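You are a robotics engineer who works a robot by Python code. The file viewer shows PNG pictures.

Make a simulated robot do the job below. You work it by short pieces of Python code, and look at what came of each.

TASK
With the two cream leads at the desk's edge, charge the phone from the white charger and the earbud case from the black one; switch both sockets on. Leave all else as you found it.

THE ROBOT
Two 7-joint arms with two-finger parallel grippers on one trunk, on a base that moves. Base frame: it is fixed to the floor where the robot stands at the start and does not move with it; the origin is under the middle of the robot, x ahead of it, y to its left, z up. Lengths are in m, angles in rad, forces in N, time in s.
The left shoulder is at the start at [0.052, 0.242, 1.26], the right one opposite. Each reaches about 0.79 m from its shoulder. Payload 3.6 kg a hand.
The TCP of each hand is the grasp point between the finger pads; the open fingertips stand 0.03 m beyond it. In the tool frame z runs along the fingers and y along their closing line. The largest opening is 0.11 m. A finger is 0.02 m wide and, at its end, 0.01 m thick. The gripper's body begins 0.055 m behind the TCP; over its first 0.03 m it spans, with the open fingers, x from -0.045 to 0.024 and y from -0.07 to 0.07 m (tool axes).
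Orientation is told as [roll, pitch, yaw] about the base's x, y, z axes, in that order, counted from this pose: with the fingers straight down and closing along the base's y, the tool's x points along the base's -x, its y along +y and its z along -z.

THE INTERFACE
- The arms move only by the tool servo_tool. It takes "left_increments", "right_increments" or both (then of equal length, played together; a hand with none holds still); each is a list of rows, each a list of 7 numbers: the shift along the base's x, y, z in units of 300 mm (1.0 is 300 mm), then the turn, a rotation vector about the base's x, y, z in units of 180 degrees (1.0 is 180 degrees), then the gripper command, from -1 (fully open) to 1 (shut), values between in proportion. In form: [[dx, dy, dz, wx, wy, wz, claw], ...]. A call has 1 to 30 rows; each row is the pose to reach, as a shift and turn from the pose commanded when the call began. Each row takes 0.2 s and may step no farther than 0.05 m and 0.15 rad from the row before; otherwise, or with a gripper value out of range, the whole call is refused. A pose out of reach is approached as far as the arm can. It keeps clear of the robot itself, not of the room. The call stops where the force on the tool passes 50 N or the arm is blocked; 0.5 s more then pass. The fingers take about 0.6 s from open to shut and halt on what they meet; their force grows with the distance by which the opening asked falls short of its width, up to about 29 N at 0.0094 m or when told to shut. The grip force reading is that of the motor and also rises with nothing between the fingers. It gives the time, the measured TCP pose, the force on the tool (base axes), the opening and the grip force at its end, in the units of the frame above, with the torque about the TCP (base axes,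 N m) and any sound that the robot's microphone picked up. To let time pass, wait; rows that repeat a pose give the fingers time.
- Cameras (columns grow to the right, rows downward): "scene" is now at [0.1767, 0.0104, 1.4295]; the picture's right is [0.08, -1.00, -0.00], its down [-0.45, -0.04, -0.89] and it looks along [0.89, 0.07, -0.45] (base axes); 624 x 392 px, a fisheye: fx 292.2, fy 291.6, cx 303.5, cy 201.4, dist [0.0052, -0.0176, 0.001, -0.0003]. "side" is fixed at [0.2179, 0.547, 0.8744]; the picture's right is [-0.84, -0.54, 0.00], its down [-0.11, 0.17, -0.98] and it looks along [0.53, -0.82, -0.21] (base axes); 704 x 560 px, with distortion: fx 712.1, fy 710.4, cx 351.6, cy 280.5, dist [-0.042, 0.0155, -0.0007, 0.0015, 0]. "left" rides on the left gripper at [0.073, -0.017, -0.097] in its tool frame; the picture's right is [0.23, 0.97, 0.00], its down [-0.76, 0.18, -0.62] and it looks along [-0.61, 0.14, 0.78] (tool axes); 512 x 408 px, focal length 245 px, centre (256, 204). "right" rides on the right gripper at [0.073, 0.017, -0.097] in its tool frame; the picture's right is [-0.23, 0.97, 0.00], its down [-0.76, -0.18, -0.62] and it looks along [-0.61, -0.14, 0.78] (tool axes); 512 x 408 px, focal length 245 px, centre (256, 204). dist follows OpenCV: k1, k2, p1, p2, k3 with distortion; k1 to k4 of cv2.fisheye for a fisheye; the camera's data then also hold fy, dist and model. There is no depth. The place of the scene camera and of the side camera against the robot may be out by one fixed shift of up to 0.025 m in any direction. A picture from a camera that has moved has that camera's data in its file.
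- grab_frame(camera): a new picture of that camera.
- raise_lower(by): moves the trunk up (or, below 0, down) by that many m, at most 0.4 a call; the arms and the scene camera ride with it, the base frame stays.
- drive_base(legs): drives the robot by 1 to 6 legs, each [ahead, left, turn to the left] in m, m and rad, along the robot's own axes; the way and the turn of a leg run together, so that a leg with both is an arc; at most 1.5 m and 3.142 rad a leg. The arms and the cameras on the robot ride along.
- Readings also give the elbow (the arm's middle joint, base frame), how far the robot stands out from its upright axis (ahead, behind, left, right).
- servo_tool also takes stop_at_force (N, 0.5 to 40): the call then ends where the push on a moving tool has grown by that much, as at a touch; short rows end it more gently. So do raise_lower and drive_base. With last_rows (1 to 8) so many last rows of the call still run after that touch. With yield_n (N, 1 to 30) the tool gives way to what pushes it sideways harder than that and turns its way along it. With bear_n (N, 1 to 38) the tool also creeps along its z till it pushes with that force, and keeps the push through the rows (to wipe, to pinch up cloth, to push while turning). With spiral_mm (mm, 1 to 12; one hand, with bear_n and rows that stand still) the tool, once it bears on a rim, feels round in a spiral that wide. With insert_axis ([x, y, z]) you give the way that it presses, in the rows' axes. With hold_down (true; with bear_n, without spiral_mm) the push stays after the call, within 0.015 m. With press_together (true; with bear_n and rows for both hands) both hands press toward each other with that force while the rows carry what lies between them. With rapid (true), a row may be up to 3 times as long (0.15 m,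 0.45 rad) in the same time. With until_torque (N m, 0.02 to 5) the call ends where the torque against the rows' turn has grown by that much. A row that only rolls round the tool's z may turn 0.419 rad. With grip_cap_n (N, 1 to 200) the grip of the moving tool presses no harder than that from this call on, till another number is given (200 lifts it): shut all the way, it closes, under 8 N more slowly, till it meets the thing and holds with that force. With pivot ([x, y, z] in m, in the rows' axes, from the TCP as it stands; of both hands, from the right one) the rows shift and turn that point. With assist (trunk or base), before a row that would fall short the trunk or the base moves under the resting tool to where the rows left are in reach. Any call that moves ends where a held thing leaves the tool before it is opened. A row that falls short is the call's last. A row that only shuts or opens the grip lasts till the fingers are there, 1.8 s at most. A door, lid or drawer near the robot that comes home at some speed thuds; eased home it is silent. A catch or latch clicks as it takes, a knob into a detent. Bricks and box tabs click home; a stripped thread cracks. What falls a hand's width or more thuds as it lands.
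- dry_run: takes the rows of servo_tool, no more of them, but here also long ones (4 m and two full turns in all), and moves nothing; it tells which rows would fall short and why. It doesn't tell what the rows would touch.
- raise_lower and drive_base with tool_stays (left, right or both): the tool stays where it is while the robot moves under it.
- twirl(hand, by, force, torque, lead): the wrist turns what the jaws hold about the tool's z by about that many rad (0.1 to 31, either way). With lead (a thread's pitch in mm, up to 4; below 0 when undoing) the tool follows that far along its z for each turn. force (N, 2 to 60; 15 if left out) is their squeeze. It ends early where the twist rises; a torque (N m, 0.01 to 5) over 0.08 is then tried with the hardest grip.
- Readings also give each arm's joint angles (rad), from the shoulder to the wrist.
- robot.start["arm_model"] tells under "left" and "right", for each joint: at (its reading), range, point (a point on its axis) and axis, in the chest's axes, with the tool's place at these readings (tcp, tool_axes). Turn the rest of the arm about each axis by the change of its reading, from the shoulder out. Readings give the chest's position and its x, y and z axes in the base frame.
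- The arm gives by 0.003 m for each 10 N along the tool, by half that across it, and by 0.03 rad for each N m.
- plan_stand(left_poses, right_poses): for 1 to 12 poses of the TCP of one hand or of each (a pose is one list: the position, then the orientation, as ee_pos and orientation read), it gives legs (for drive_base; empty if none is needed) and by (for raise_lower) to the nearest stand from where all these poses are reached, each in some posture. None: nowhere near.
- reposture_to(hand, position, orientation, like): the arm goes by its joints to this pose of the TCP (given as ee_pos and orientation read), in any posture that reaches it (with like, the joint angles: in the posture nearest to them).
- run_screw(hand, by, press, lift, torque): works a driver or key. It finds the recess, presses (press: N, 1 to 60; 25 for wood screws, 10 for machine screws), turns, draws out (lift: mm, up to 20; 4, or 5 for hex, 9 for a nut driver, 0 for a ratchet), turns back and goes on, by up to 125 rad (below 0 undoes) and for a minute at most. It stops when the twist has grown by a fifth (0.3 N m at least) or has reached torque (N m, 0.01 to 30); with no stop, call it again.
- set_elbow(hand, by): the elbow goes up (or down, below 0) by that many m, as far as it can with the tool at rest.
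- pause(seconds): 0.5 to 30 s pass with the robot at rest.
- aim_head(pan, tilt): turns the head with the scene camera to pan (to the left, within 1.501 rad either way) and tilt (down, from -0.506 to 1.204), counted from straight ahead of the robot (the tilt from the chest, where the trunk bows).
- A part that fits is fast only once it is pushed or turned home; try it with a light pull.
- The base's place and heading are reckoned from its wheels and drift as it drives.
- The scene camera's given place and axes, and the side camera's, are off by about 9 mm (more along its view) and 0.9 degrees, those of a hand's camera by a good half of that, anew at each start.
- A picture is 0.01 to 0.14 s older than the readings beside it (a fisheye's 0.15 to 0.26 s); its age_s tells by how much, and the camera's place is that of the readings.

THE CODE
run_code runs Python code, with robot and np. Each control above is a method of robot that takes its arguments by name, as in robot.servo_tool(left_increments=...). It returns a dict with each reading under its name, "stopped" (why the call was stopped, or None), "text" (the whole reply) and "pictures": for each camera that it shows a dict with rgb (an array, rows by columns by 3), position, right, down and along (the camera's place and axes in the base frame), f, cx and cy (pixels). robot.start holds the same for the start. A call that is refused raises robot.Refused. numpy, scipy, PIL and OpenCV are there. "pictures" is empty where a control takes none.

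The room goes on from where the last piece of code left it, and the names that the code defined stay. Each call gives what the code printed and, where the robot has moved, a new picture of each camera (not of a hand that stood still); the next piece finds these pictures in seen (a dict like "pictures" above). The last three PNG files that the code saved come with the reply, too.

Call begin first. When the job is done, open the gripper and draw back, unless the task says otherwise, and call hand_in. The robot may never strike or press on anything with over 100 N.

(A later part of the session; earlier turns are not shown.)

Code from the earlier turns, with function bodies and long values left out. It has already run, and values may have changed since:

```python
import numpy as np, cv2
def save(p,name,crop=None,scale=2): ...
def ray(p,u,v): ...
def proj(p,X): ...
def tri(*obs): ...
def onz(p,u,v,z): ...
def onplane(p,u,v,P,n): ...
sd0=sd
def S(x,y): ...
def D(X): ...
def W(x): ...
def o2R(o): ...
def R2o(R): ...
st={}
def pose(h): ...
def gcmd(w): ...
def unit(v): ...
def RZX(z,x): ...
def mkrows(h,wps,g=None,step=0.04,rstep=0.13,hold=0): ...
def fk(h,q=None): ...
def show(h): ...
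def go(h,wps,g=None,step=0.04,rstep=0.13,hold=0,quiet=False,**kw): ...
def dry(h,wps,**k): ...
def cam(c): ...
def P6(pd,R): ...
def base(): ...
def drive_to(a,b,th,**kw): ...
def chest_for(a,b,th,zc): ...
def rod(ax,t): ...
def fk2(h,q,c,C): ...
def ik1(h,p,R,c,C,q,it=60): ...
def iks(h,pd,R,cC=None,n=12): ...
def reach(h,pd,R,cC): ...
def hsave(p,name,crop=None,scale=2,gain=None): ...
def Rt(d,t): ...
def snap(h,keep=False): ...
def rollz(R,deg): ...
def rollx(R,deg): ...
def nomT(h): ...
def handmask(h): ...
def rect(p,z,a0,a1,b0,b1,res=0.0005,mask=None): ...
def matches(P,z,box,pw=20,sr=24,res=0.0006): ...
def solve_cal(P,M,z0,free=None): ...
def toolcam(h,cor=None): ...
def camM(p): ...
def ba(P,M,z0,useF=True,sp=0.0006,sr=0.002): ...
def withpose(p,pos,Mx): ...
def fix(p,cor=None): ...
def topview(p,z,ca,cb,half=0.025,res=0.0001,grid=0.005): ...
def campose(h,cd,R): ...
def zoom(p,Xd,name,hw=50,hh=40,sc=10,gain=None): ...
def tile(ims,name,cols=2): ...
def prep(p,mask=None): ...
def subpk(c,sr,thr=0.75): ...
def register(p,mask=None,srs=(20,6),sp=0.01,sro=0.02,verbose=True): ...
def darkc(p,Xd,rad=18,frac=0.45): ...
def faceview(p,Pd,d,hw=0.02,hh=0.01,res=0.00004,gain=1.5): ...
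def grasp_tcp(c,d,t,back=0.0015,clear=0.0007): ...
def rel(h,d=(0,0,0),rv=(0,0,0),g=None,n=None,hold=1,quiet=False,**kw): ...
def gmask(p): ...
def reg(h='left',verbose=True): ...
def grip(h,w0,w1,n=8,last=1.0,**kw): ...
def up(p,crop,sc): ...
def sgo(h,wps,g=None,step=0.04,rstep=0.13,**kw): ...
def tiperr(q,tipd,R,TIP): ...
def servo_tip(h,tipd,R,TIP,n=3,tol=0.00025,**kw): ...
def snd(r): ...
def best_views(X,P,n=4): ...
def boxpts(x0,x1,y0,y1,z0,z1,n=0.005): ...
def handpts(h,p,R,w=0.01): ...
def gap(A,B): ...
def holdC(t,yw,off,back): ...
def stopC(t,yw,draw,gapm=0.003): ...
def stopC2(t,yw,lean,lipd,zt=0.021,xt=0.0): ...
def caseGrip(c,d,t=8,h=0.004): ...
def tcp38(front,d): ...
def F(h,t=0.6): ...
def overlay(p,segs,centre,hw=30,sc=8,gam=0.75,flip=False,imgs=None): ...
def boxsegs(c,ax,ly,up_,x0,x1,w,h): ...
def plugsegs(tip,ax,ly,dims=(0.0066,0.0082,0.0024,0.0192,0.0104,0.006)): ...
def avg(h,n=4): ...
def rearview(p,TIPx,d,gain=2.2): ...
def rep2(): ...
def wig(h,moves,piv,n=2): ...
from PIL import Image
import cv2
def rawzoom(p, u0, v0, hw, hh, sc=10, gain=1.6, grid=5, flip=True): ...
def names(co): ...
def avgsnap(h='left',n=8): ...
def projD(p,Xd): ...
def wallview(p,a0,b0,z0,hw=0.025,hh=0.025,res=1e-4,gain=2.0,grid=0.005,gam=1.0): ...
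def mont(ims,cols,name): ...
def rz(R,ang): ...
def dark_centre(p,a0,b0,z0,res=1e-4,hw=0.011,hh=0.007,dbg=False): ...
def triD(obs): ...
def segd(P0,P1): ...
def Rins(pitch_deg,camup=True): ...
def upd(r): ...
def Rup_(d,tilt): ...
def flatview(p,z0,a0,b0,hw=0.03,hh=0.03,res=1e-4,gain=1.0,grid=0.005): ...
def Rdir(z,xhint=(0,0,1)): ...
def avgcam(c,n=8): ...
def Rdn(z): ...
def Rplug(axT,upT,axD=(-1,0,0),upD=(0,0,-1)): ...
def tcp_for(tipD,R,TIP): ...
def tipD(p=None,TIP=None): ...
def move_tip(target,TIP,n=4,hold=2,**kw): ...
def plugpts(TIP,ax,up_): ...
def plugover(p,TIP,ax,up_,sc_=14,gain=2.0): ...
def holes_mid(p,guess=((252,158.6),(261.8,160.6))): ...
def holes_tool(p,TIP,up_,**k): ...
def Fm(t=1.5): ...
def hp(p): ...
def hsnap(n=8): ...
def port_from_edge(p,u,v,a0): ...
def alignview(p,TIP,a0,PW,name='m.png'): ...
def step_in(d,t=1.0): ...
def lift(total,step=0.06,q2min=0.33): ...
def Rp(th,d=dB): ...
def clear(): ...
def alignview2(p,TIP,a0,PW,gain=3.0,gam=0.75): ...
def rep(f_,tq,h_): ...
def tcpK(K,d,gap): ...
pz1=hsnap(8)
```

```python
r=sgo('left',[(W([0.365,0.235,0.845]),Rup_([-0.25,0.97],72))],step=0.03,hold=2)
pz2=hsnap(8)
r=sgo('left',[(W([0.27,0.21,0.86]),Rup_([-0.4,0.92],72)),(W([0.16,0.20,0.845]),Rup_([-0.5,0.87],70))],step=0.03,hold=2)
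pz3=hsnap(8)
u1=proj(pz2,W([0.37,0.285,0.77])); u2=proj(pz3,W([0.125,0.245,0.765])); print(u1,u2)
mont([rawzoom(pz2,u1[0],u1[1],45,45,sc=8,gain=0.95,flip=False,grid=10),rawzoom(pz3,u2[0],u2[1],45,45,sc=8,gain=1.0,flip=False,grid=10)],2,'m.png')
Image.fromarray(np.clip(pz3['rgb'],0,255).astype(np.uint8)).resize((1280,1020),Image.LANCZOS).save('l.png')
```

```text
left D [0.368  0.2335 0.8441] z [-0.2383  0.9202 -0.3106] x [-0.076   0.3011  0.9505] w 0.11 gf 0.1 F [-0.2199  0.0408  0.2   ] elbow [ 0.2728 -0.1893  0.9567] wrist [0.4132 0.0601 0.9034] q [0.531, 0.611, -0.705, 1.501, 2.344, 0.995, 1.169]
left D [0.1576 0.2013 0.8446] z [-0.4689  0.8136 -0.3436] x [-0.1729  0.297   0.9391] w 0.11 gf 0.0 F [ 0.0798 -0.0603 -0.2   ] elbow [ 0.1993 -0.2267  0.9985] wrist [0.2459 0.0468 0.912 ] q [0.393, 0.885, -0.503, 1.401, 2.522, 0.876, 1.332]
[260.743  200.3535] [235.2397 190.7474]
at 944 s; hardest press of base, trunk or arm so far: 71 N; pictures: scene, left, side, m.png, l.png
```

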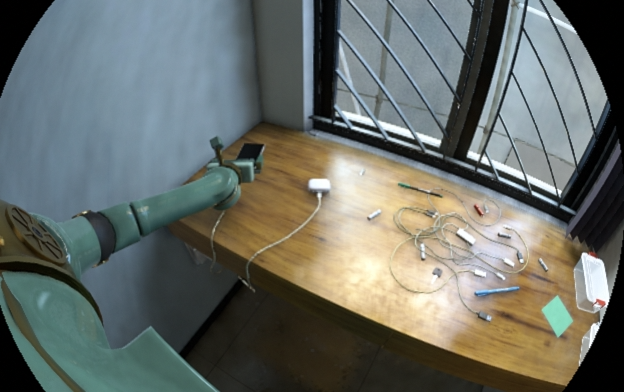

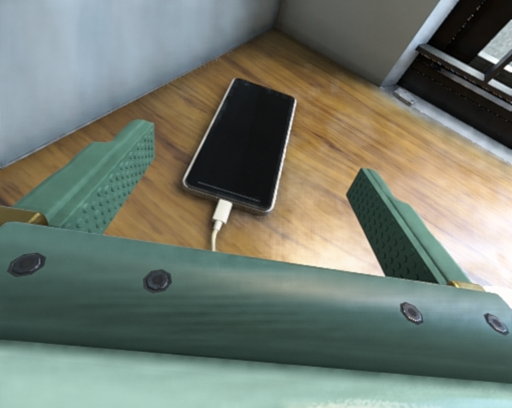

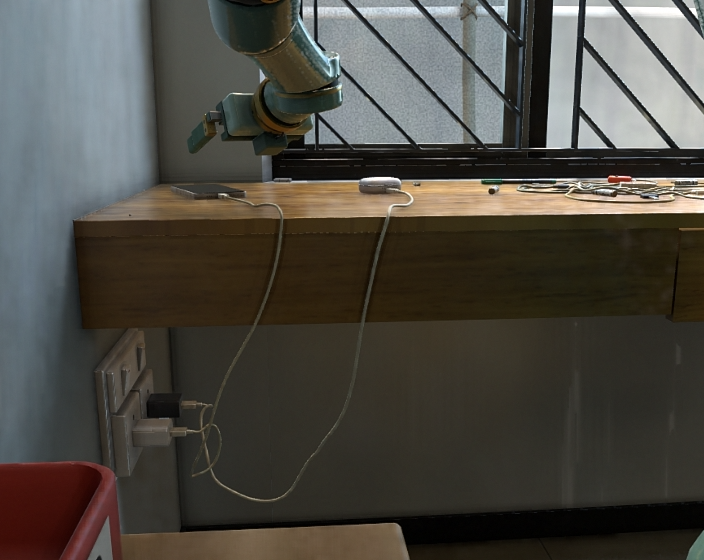

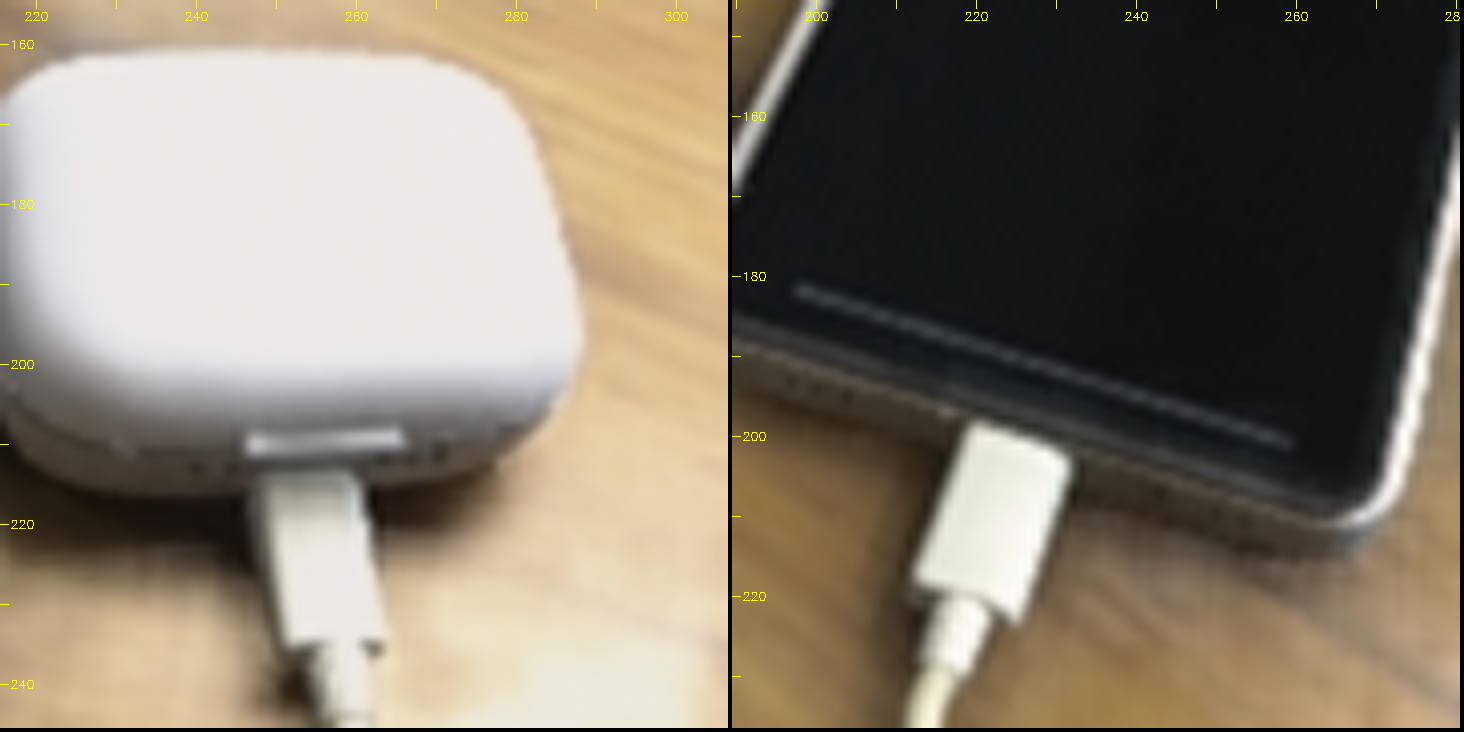

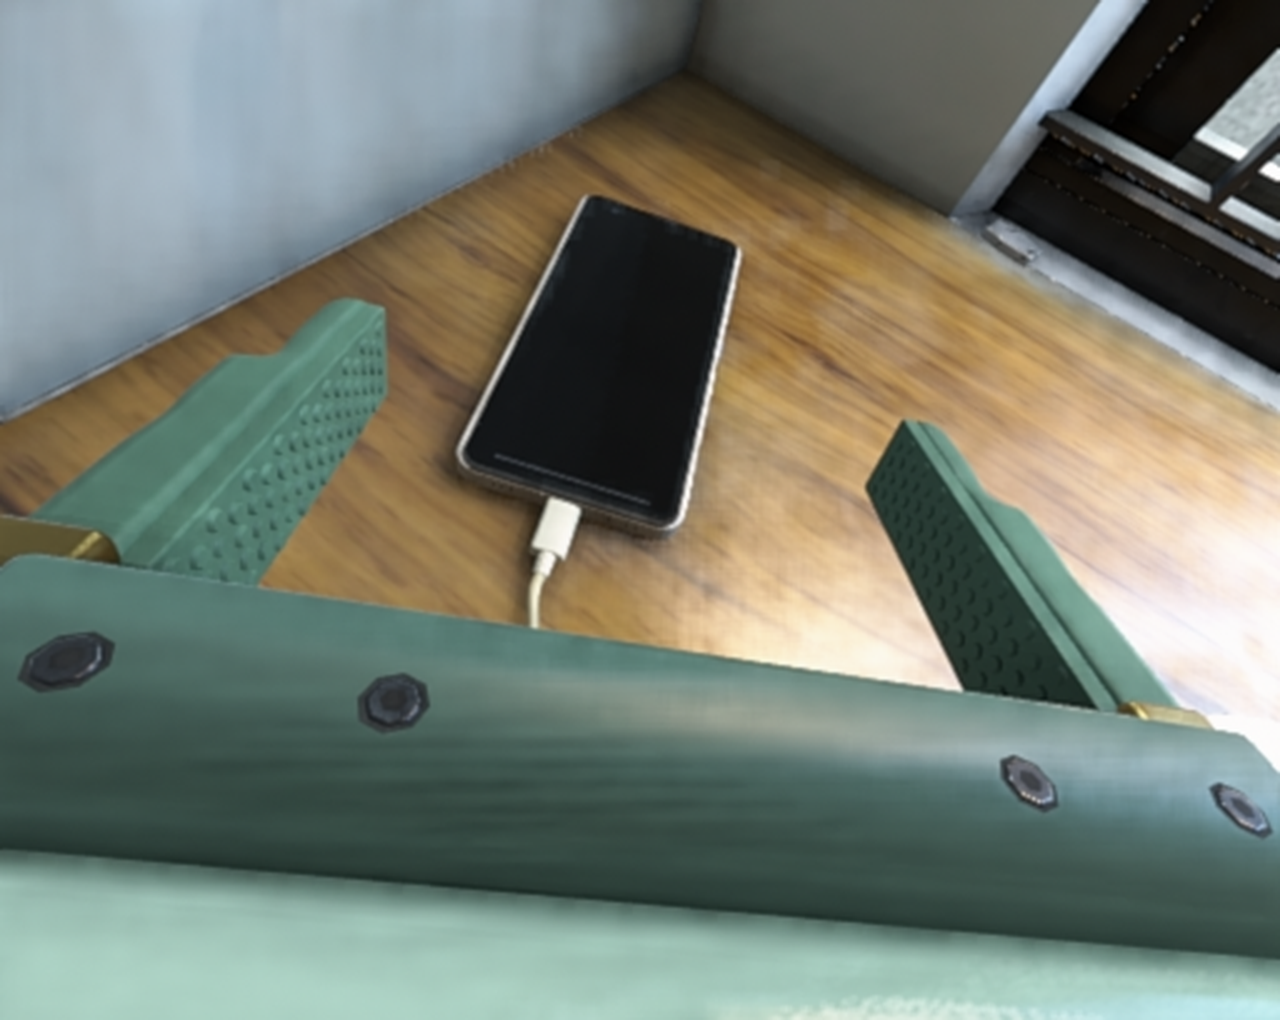

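```python
r=sgo('left',[(W([0.24,0.14,0.90]),Rup_([-0.3,0.95],75)),(W([0.31,-0.02,0.92]),Rup_([-0.1,1],80))],step=0.03,hold=1)
r=rel('right',d=(0,-0.02,0),g=-1.0,n=2,hold=4)
r=robot.aim_head(pan=0.3,tilt=0.85); upd(r)
r=robot.pause(seconds=2); upd(r); show('left'); show('right')
sf=avgcam('side',6); scf=avgcam('scene',4)
s0=sd0['rgb'] if isinstance(sd0,dict) else sd0
mont([cv2.resize(np.clip(np.array(i_,float)[150:520,60:704]*1.3,0,255).astype(np.uint8),None,fx=2,fy=2,interpolation=cv2.INTER_CUBIC) for i_ in (s0,sf['rgb'])],1,'d.png')
Image.fromarray(scf['rgb'].astype(np.uint8)).resize((1248,784),Image.LANCZOS).save('s.png')
Image.fromarray(robot.start['pictures']['scene']['rgb']).resize((1248,784),Image.LANCZOS).save('m.png')
```

```text
left D [ 0.3102 -0.0202  0.9188] z [-0.0975  0.9799 -0.1739] x [-0.0163  0.1731  0.9848] w 0.11 gf 0.0 F [ 0.0975 -0.7004 -0.3   ] elbow [ 0.1226 -0.3254  1.1145] wrist [ 0.3291 -0.2066  0.9536] q [-0.548, 1.346, -0.374, 2.363, 1.726, 1.391, 1.653]
right D [1.0692 0.1239 1.3668] z [ 0.093   0.9412 -0.3248] x [-0.0306 -0.3234 -0.9458] w 0.1101 gf 0.1 F [0.0603 0.0798 0.4   ] elbow [ 1.1889 -0.2431  1.2548] wrist [ 1.0513 -0.0565  1.4296] q [2.049, 1.147, -1.189, 1.838, -2.477, 1.473, -2.859]
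left D [ 0.3088 -0.0189  0.9183] z [-0.0964  0.9802 -0.1729] x [-0.0181  0.172   0.9849] w 0.11 gf 0.0 F [-0.2624 -0.6791 -0.8   ] elbow [ 0.1184 -0.3264  1.1124] wrist [ 0.3288 -0.2063  0.9534] q [-0.546, 1.344, -0.375, 2.36, 1.724, 1.389, 1.658]
right D [1.0692 0.1238 1.3668] z [ 0.093   0.9412 -0.3248] x [-0.0306 -0.3234 -0.9458] w 0.1101 gf 0.0 F [-0.0621 -0.5798  0.3   ] elbow [ 1.1889 -0.2431  1.2548] wrist [ 1.0519 -0.0563  1.4297] q [2.049, 1.147, -1.189, 1.836, -2.477, 1.473, -2.859]
at 951 s; hardest press of base, trunk or arm so far: 71 N; pictures: scene, right, left, side, d.png, s.png, m.png
```

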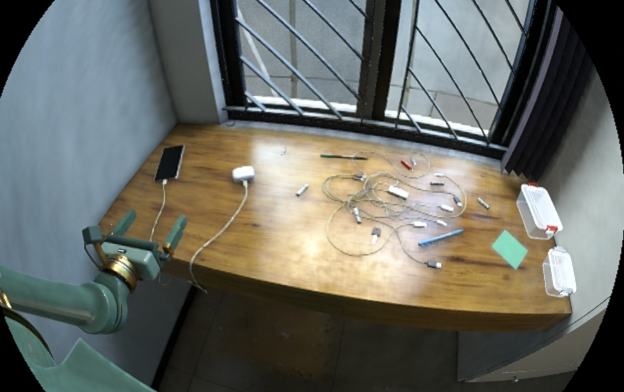

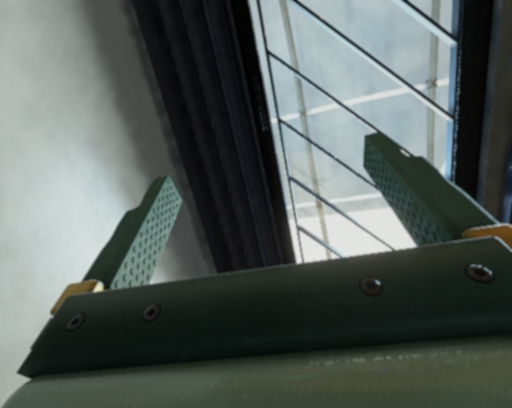

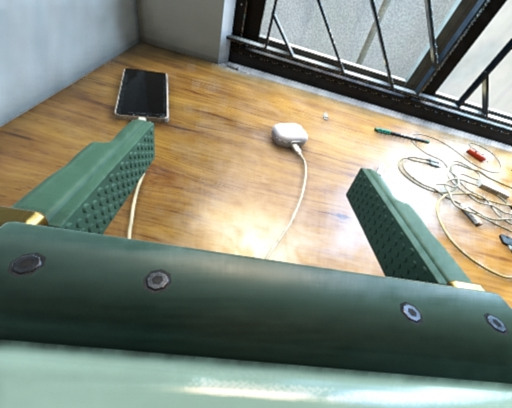

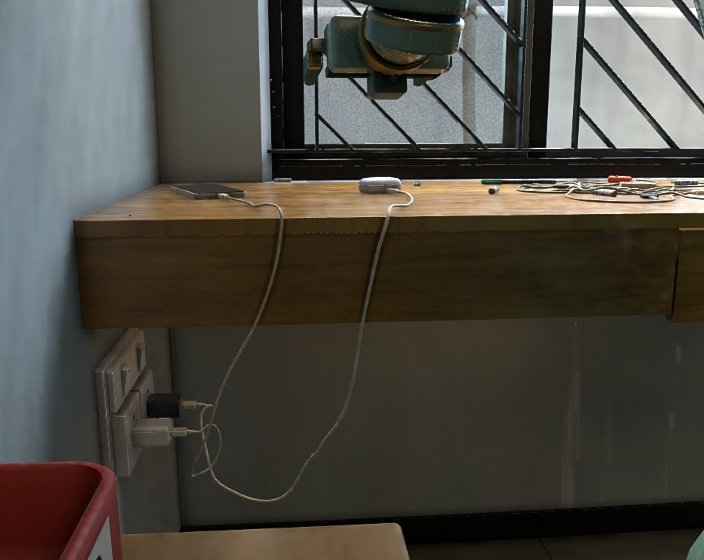

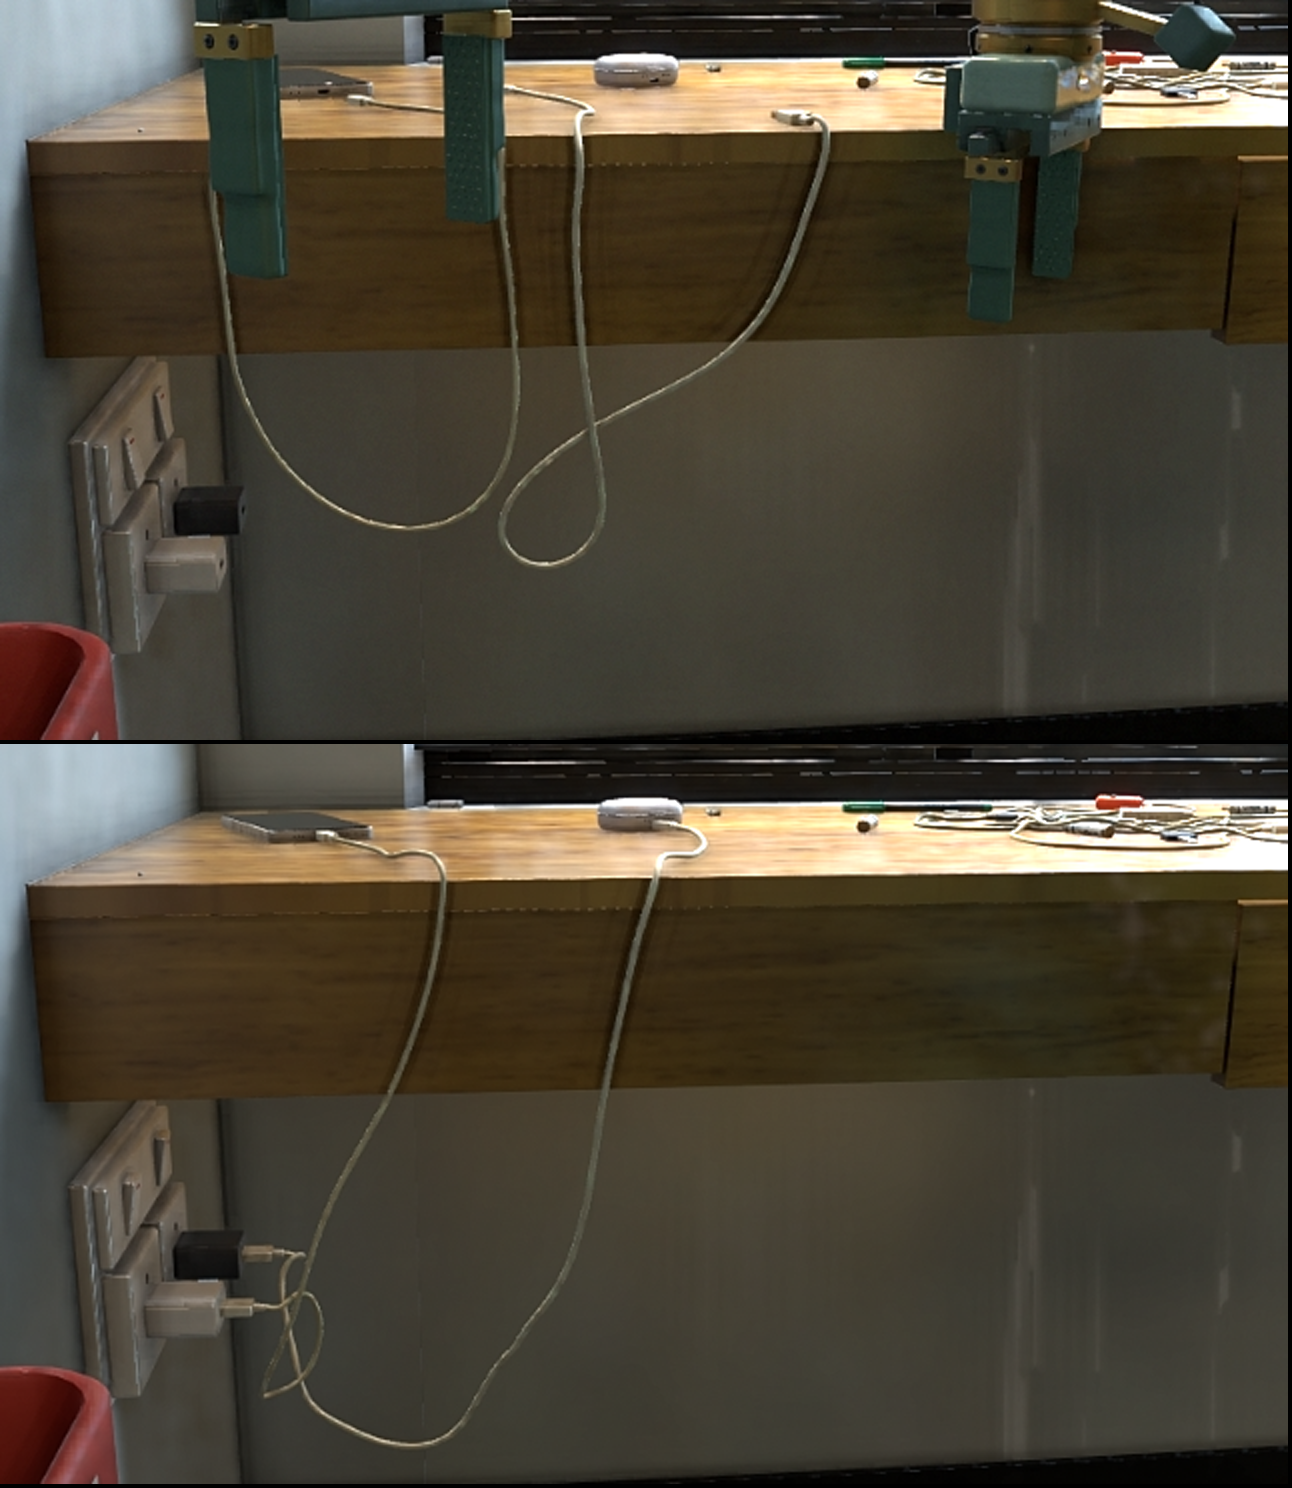

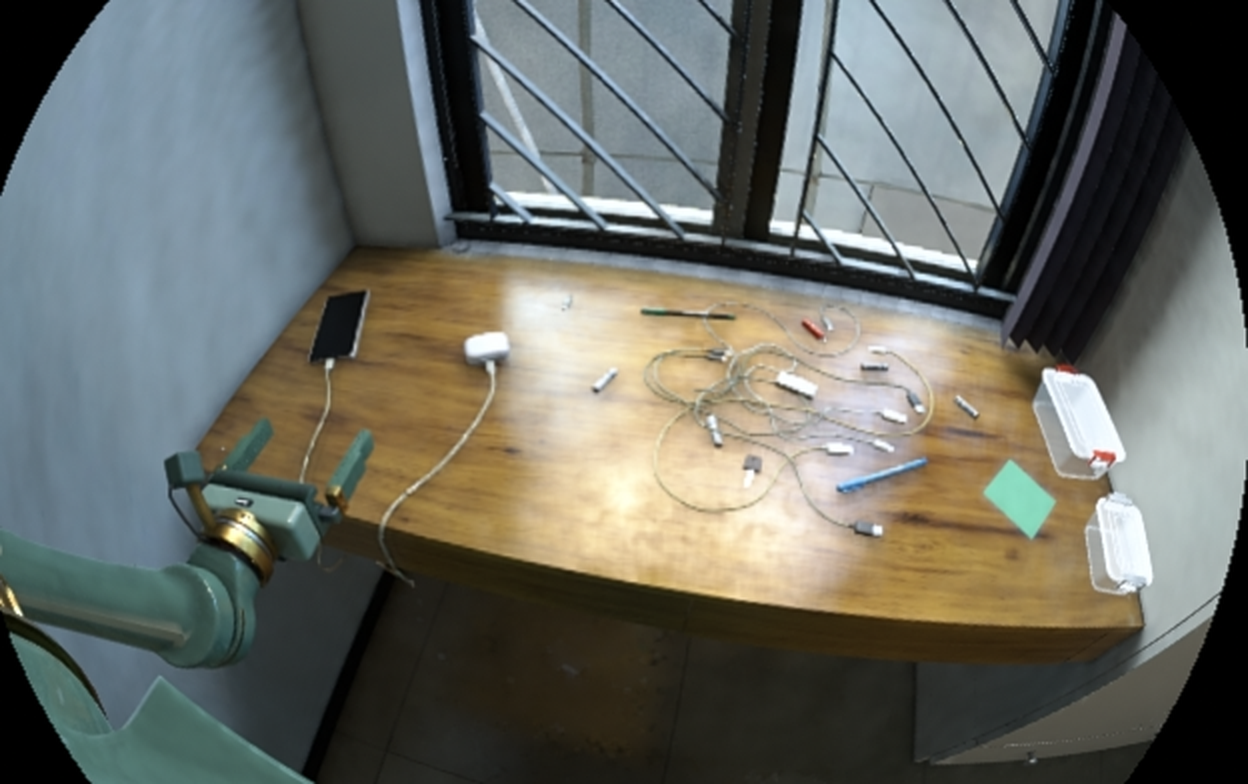

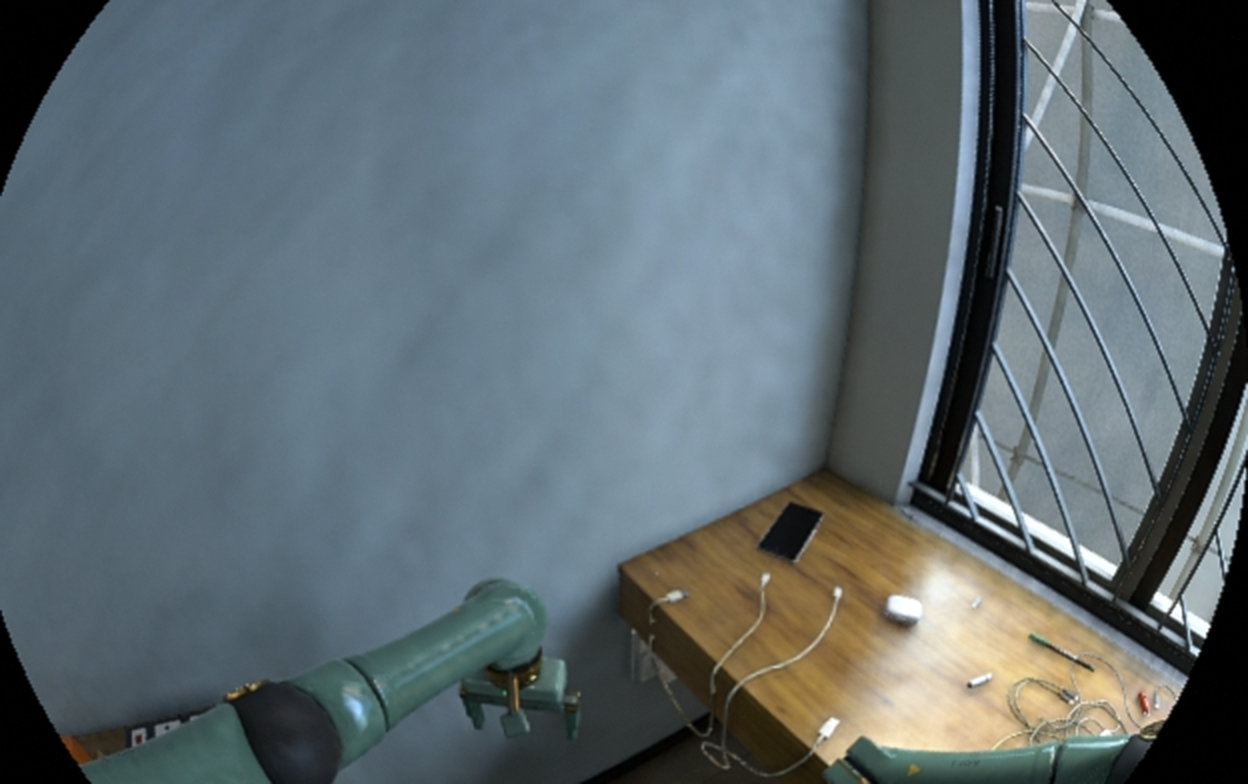

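Request:
hand_in()

```text
Handed in.
```

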